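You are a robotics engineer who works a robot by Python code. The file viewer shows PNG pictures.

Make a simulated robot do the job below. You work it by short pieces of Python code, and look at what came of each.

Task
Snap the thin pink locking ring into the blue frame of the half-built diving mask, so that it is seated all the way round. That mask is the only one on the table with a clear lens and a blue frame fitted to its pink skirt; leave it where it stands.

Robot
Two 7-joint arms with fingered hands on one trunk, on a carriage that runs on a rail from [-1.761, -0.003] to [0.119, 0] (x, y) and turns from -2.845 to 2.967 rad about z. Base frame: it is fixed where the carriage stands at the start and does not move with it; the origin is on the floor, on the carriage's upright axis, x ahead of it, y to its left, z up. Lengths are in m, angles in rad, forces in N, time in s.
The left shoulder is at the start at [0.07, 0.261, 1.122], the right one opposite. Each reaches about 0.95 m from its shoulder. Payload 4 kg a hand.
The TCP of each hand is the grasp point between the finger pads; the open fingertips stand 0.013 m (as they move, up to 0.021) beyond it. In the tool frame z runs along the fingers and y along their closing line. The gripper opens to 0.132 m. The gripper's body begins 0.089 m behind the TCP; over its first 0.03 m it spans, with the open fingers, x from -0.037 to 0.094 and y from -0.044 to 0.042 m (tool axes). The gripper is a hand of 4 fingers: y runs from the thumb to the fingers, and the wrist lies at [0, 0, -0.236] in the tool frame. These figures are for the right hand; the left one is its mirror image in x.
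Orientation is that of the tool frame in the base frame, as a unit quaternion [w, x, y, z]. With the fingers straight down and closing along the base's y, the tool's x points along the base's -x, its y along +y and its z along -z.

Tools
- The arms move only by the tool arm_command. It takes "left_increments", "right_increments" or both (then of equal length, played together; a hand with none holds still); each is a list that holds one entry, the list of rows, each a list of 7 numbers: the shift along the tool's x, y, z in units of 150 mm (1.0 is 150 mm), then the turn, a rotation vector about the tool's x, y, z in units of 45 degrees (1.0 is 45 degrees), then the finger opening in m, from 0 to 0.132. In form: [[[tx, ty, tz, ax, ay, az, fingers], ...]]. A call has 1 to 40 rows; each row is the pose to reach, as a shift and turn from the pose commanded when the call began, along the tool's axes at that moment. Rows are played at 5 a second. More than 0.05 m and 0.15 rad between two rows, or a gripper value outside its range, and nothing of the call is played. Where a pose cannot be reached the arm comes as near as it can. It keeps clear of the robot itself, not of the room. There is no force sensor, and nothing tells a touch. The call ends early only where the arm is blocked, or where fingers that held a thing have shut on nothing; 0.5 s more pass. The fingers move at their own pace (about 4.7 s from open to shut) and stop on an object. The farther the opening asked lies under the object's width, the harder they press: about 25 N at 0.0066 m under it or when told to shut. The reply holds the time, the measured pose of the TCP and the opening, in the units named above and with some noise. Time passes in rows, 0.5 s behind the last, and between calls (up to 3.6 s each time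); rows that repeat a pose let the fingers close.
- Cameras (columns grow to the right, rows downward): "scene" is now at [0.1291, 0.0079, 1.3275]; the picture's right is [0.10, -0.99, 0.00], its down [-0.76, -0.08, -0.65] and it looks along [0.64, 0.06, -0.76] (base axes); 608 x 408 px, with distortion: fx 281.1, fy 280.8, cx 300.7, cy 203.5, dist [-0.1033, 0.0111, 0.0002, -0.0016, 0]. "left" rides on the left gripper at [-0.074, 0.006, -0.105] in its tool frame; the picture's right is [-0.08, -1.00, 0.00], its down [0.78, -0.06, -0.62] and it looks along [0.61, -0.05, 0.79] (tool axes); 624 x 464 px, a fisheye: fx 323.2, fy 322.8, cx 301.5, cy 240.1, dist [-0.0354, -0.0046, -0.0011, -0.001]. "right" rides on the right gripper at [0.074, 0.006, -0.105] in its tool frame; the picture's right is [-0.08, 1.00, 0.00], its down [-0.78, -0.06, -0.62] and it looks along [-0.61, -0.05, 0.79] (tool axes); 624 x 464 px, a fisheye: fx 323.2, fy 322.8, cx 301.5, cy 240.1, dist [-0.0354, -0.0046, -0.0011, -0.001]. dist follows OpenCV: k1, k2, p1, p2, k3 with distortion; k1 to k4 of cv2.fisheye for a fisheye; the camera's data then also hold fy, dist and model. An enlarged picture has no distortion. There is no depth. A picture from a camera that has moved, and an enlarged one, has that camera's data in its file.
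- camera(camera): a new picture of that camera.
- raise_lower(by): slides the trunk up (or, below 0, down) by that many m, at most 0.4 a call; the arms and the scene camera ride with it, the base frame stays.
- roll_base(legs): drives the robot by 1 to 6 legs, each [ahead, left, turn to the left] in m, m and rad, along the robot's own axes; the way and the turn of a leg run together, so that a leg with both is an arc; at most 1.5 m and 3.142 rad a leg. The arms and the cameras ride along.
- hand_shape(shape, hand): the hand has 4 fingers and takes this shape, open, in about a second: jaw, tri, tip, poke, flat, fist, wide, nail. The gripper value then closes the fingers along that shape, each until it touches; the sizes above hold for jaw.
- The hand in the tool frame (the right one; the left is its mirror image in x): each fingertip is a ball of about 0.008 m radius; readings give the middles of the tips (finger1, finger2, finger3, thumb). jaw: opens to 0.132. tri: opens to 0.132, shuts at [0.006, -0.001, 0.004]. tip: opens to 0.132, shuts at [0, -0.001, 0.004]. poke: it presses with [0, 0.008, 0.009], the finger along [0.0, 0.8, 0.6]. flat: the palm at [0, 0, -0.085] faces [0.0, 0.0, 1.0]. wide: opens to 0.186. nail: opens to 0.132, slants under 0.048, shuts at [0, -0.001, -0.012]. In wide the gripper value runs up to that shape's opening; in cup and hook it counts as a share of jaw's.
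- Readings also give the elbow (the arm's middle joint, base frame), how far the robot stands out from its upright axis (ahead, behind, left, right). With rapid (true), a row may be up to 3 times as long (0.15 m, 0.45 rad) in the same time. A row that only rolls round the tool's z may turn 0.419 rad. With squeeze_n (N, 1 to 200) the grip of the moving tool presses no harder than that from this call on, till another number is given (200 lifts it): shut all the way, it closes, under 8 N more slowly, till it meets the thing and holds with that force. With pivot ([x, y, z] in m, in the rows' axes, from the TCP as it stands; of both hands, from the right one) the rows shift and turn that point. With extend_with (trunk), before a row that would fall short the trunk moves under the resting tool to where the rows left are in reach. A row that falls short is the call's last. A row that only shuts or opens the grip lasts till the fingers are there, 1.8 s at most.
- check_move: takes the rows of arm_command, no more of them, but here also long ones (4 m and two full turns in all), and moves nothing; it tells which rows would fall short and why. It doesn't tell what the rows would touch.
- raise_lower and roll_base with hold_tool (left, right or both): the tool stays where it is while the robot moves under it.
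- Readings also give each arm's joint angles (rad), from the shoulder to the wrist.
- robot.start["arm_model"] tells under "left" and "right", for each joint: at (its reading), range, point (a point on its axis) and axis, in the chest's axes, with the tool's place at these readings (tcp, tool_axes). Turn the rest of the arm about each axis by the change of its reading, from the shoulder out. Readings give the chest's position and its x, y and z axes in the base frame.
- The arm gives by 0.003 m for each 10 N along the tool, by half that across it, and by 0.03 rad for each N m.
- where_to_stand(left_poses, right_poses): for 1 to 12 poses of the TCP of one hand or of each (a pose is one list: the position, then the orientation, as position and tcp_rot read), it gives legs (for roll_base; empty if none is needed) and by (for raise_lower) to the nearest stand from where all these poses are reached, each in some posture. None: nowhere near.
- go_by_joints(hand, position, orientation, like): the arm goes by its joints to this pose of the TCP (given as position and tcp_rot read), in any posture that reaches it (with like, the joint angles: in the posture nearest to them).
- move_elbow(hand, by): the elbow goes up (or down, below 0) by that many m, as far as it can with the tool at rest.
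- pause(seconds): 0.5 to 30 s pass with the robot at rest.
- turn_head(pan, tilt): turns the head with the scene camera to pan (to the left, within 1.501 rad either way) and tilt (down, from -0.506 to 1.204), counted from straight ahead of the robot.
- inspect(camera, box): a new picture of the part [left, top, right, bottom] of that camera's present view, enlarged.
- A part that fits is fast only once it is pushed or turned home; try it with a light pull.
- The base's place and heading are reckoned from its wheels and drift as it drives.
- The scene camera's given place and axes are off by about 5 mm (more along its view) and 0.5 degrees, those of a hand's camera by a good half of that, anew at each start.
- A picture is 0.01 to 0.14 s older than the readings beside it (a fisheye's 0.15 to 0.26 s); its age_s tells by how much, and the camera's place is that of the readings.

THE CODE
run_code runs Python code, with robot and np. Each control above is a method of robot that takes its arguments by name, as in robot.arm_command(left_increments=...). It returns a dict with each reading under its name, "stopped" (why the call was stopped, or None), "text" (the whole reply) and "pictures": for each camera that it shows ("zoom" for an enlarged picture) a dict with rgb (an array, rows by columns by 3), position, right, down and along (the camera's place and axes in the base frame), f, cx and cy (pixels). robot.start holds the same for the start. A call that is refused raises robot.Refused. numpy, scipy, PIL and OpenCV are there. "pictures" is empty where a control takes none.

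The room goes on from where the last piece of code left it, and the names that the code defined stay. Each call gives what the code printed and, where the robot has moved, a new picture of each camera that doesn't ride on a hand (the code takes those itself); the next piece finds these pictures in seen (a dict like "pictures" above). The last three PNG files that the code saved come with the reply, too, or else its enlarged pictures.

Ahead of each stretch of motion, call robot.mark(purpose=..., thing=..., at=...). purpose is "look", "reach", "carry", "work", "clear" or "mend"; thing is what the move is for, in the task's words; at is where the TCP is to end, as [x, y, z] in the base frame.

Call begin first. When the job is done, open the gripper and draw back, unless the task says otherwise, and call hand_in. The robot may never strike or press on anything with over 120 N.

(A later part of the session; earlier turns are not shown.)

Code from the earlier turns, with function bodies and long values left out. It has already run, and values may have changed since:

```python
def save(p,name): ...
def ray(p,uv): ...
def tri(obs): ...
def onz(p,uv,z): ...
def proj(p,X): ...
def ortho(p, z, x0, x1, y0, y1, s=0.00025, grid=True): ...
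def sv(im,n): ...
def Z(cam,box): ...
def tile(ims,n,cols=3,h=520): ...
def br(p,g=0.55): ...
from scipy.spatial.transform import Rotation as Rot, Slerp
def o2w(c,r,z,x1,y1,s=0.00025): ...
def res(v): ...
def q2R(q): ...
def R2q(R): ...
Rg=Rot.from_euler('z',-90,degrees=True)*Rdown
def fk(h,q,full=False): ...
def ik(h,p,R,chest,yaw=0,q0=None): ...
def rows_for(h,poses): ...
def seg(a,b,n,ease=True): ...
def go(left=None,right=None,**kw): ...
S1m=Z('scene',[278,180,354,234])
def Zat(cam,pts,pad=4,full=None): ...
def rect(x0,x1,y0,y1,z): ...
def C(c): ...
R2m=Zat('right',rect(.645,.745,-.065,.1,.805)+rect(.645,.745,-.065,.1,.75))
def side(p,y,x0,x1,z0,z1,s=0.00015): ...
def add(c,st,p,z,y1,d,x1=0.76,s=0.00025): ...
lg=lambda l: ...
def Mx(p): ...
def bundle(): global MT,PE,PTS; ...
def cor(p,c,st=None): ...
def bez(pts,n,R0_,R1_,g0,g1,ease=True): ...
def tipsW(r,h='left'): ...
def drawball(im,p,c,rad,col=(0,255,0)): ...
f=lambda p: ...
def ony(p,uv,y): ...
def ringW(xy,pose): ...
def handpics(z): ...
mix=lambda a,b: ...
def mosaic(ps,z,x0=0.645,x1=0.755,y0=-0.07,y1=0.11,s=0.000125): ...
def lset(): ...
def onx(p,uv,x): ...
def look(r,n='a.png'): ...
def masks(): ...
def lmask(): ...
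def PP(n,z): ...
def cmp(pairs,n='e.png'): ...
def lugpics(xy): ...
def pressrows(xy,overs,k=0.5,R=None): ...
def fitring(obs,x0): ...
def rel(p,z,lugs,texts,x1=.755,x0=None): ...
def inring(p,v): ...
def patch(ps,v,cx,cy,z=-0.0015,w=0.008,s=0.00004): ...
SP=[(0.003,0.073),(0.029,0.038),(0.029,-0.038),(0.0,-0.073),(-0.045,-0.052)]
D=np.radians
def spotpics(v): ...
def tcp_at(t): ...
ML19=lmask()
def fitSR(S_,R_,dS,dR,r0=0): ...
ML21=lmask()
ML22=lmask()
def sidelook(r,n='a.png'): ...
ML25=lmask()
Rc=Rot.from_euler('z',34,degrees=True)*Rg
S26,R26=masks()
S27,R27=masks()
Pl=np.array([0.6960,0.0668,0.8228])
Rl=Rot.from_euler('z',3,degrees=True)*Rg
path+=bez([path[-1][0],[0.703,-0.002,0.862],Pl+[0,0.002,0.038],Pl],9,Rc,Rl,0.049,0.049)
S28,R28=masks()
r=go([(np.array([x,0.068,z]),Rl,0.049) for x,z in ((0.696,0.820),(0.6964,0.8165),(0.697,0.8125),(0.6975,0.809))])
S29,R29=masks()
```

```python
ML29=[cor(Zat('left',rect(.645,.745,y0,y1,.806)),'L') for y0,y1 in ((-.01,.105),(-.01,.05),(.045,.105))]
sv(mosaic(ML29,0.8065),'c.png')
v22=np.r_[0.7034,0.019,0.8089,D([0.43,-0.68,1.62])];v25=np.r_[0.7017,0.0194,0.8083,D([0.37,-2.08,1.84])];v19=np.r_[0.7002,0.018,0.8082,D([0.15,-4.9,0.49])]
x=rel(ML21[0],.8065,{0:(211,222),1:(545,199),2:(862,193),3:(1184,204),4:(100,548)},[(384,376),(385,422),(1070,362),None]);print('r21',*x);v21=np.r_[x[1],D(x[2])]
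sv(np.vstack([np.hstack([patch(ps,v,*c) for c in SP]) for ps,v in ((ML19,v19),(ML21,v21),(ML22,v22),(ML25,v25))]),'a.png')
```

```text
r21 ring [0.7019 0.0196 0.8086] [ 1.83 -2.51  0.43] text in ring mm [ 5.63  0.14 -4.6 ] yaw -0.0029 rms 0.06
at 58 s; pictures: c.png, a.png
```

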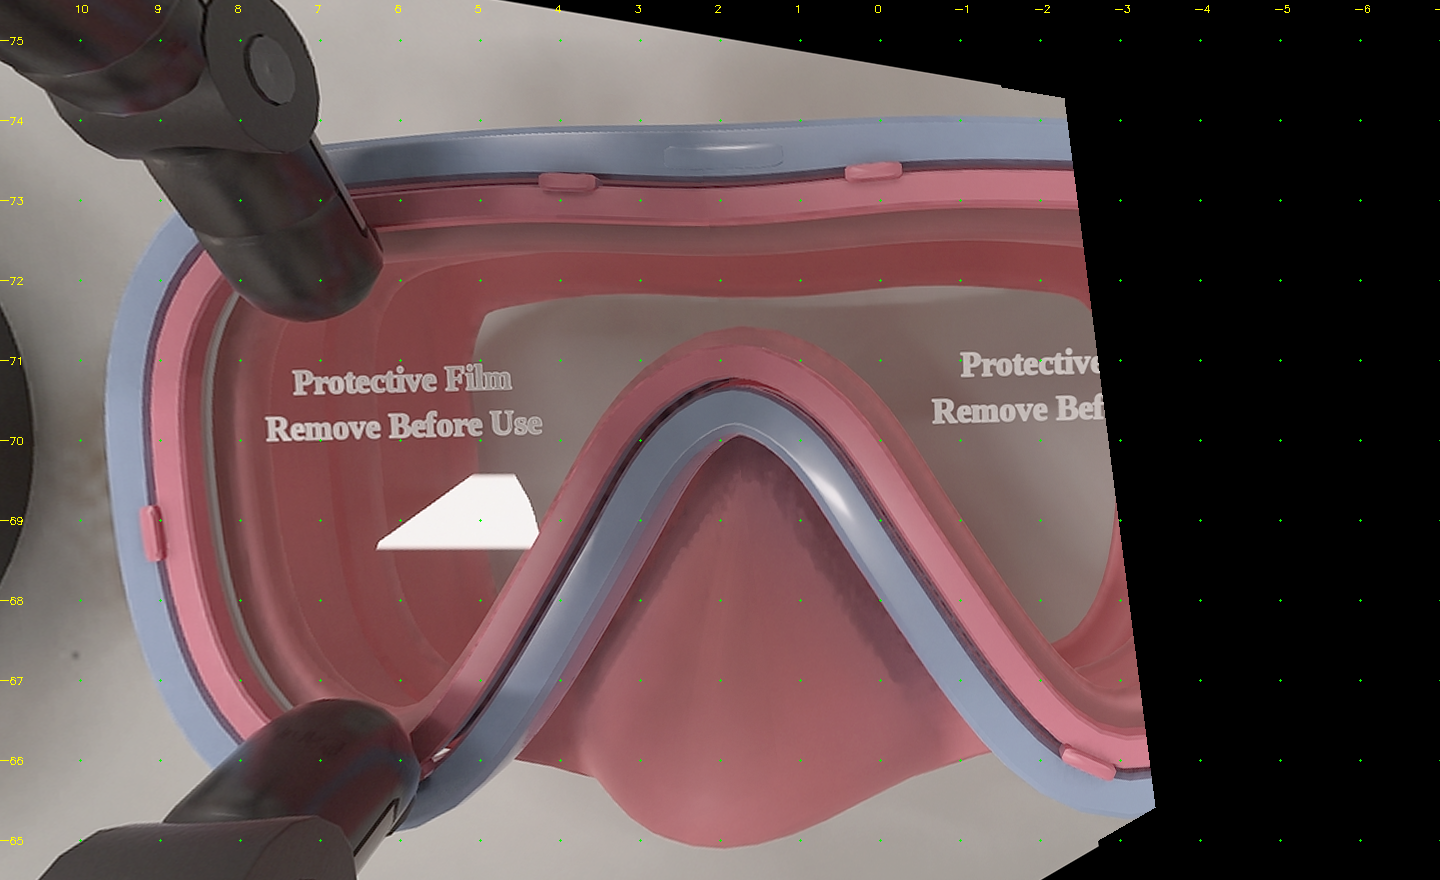

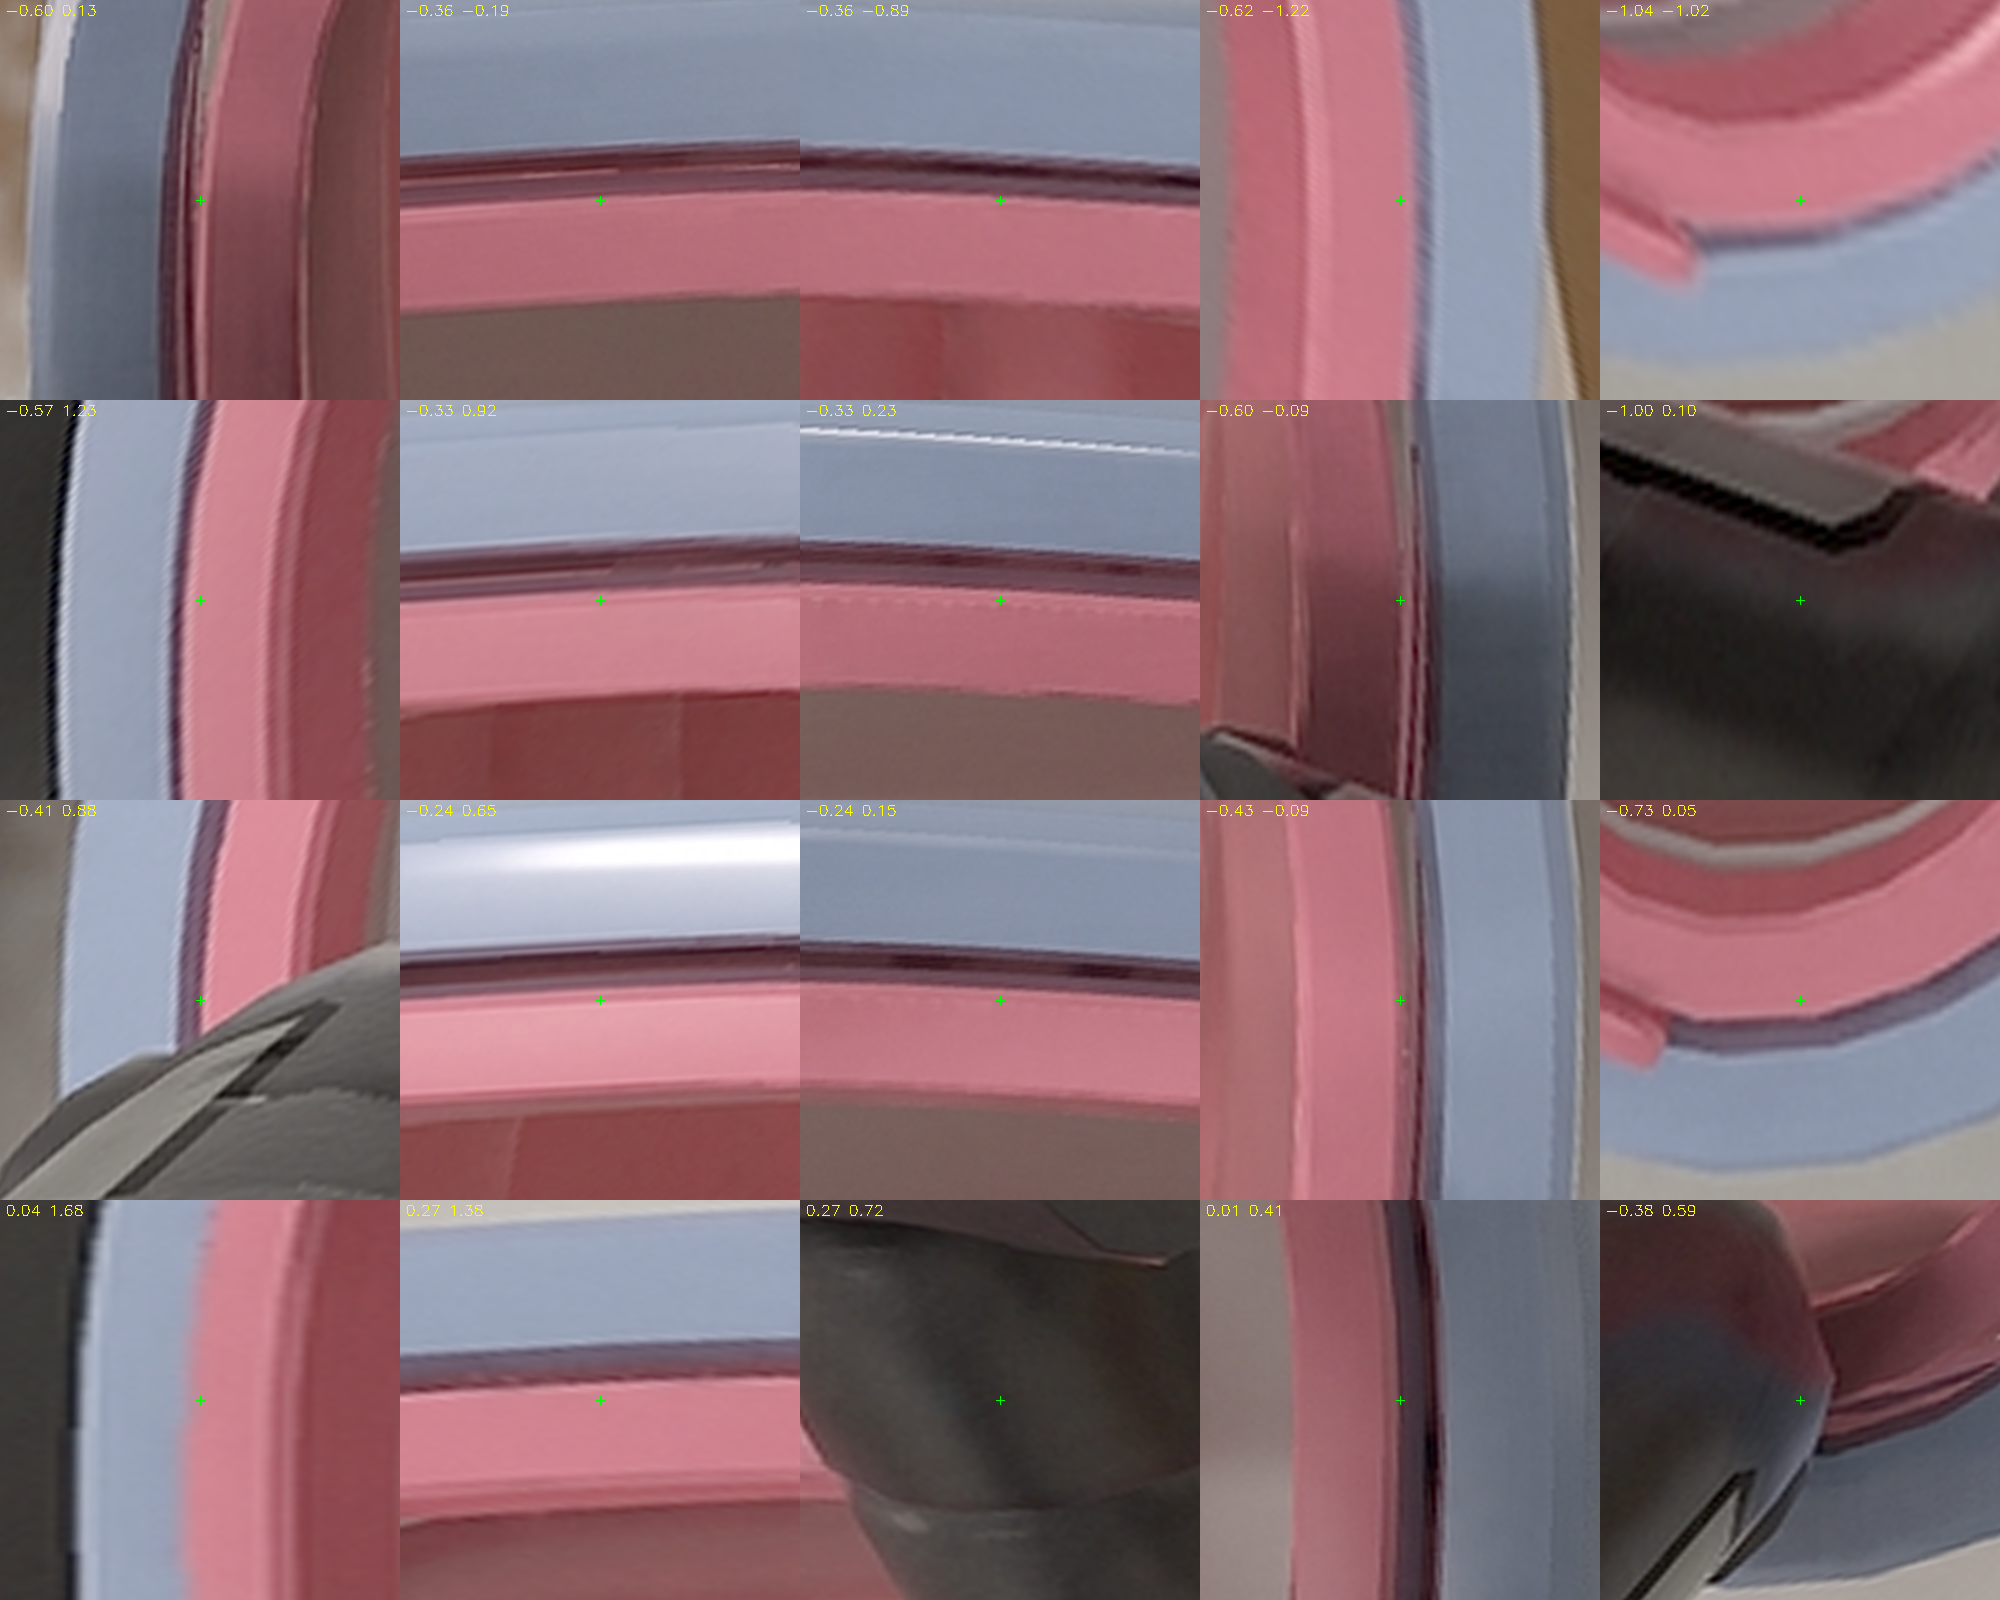

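```python
E=np.array([0.645,0.10,0.93])
robot.mark(purpose='clear',thing='pink locking ring',at=list(E))
path=[(np.array([x,0.068,z]),Rl,0.049) for x,z in ((0.6965,0.8135),(0.6953,0.818),(0.6943,0.822),(0.694,0.827))]
path+=bez([path[-1][0],[0.694,0.068,0.89],E],10,Rl,Rl,0.049,0.132)
r=go(path);r30=r
S30,R30=masks();cmp([(S28,R28),(S30,R30)]);ML30=lmask();sv(mosaic(ML30,0.8065),'c.png');tile([S1m,Z('scene',[278,180,354,234]),br(R2m,.8),br(R30,.8)],'a.png',2,620)
```

```text
left t 61.7 pos [0.6443, 0.0984, 0.9312] err mm [-0.7 -1.6  1.2] rot err [ 0.    -0.003 -0.001] open 0.1312 tips [[-0.0231, 0.1, -0.0092], [0.0001, 0.0745, 0.0065], [0.0229, 0.1036, -0.0112], [0.0002, -0.0739, 0.0045]] chest z 1.1207
at 62 s; pictures: scene, e.png, c.png, a.png
```

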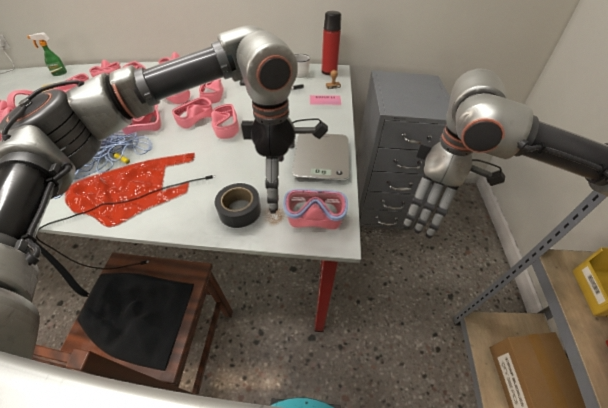

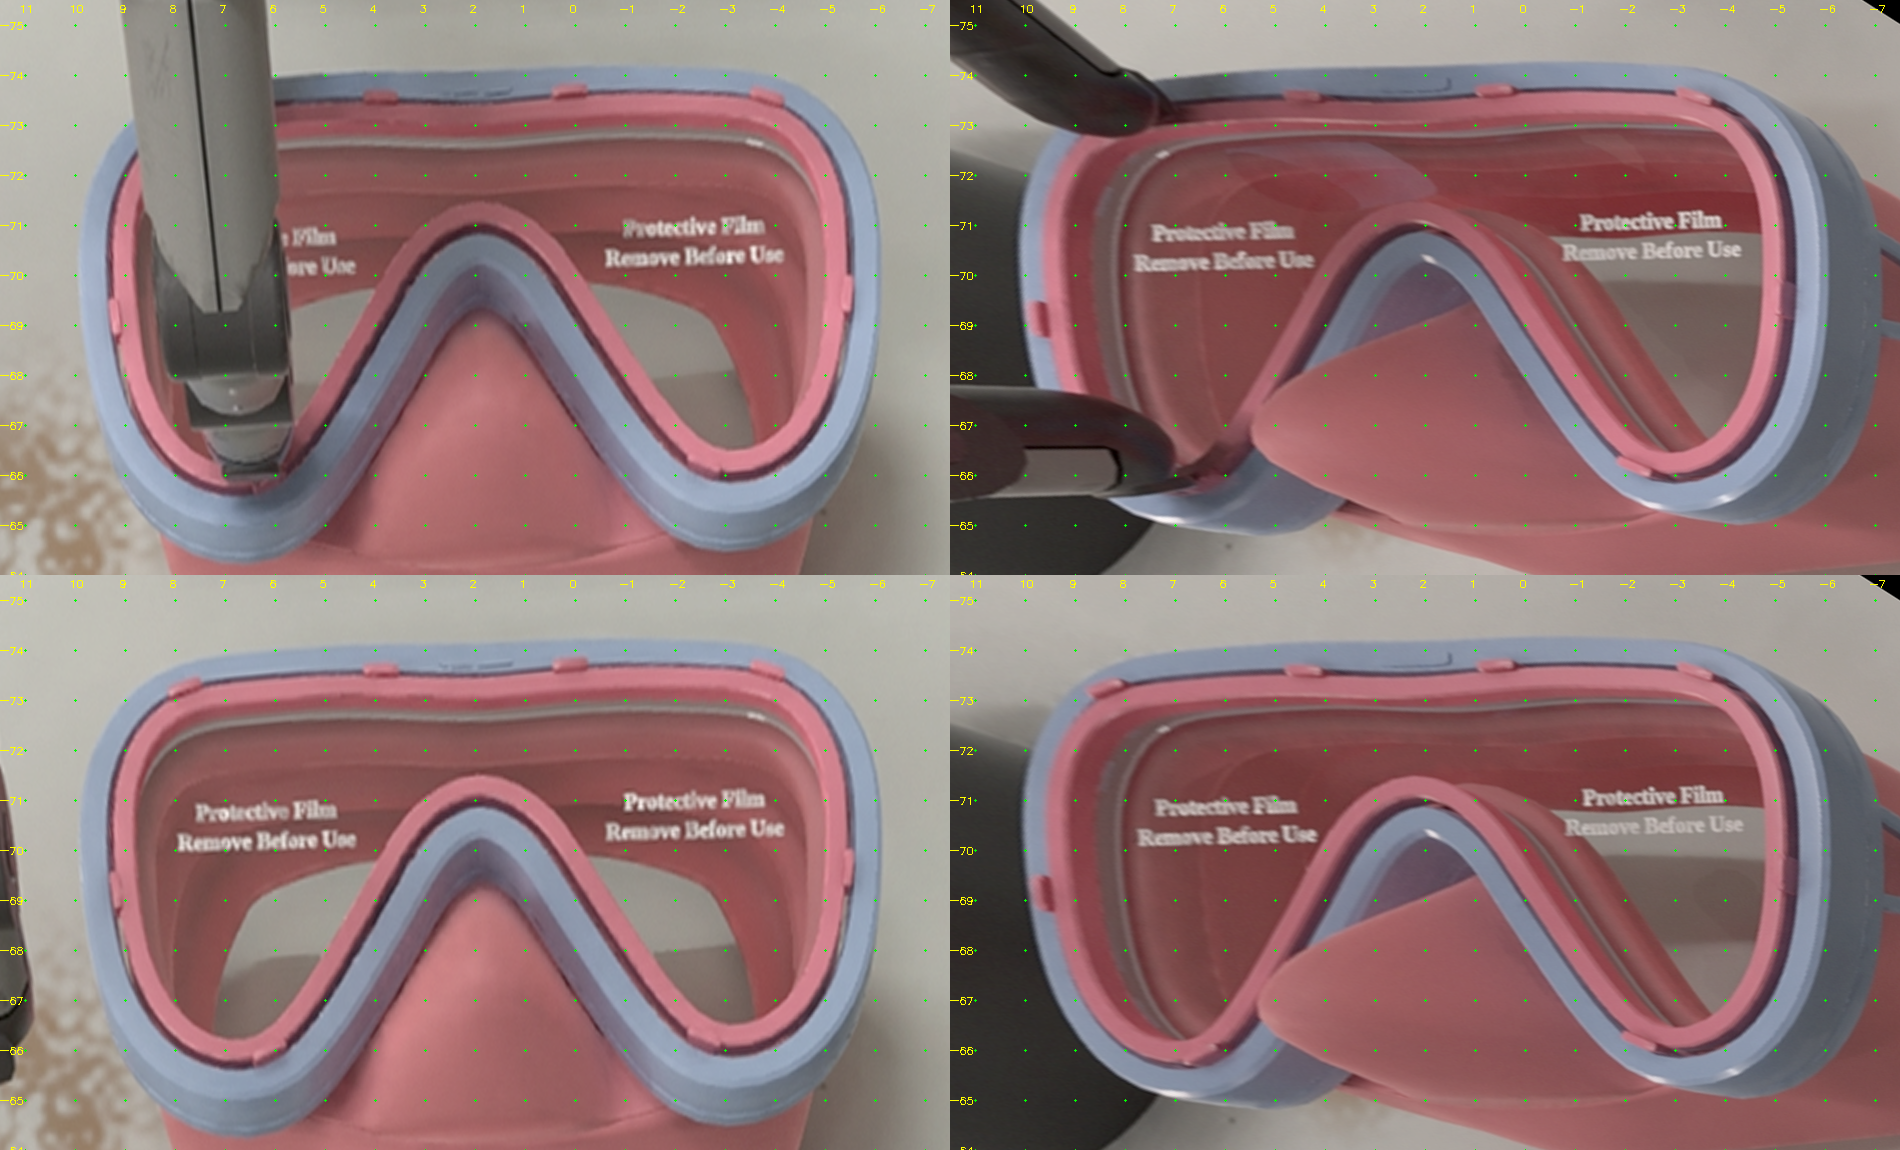

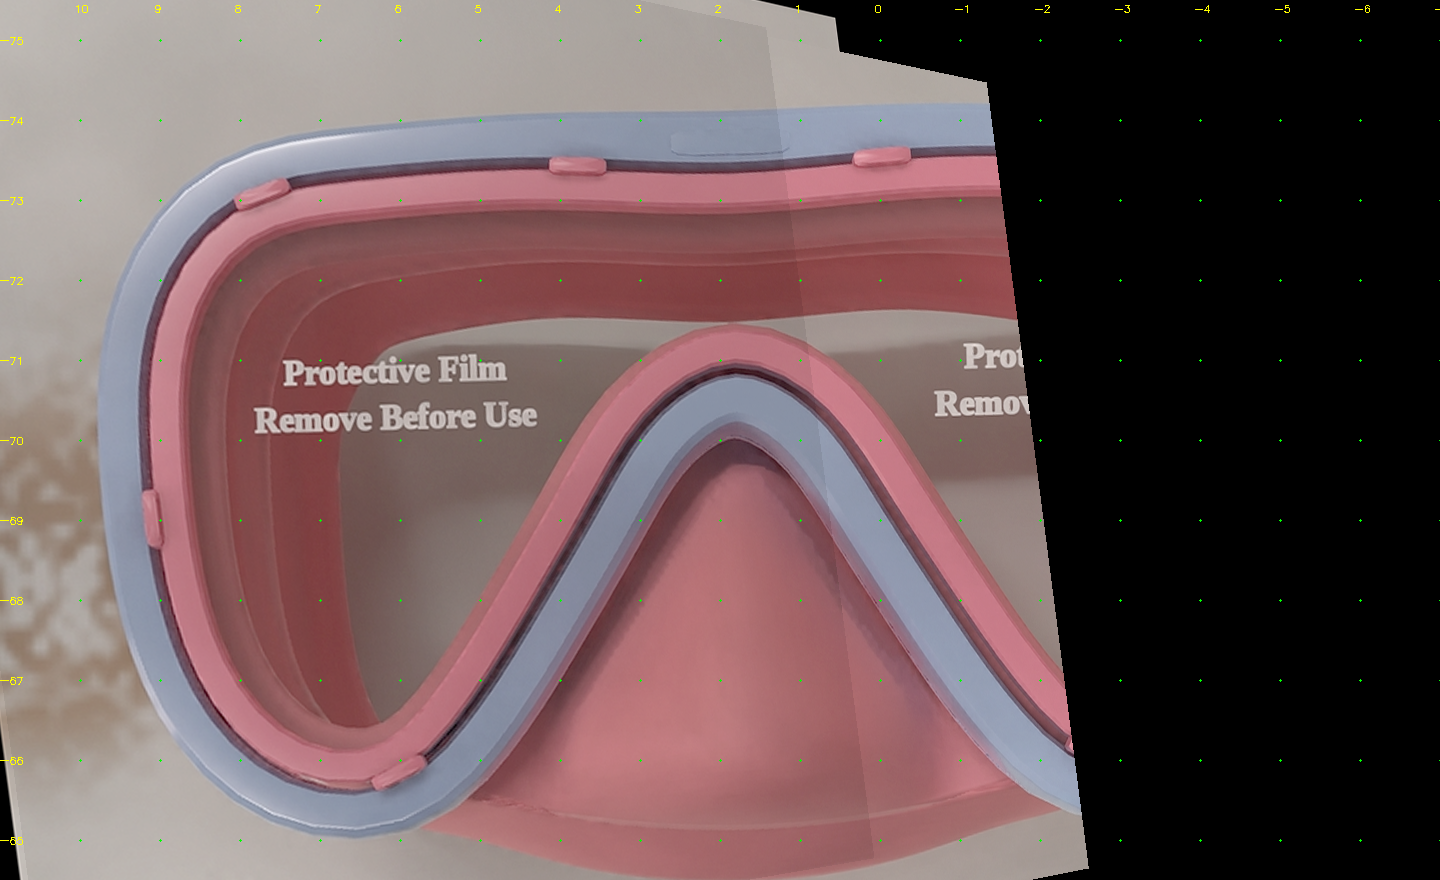

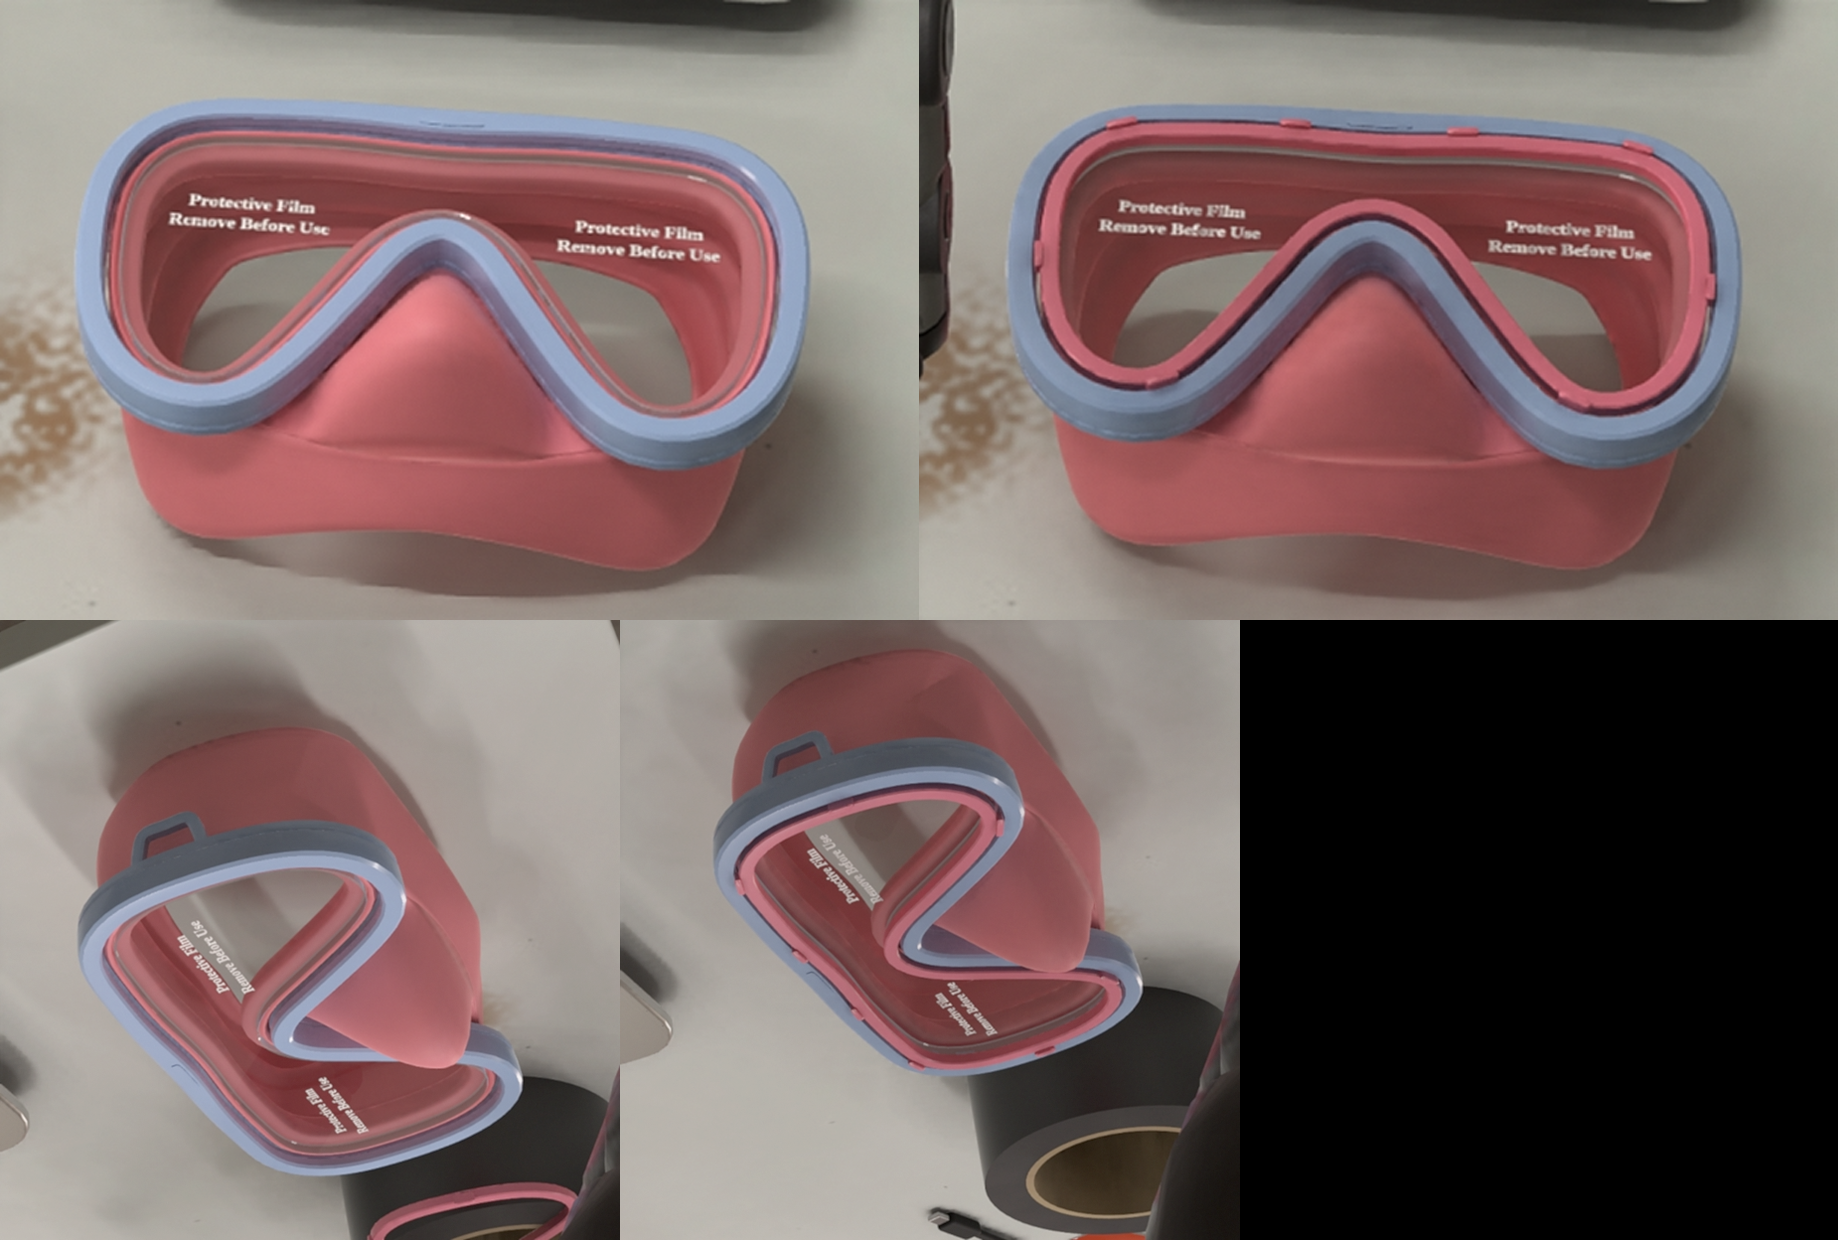

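Request:
hand_in()

```text
Handed in.
```

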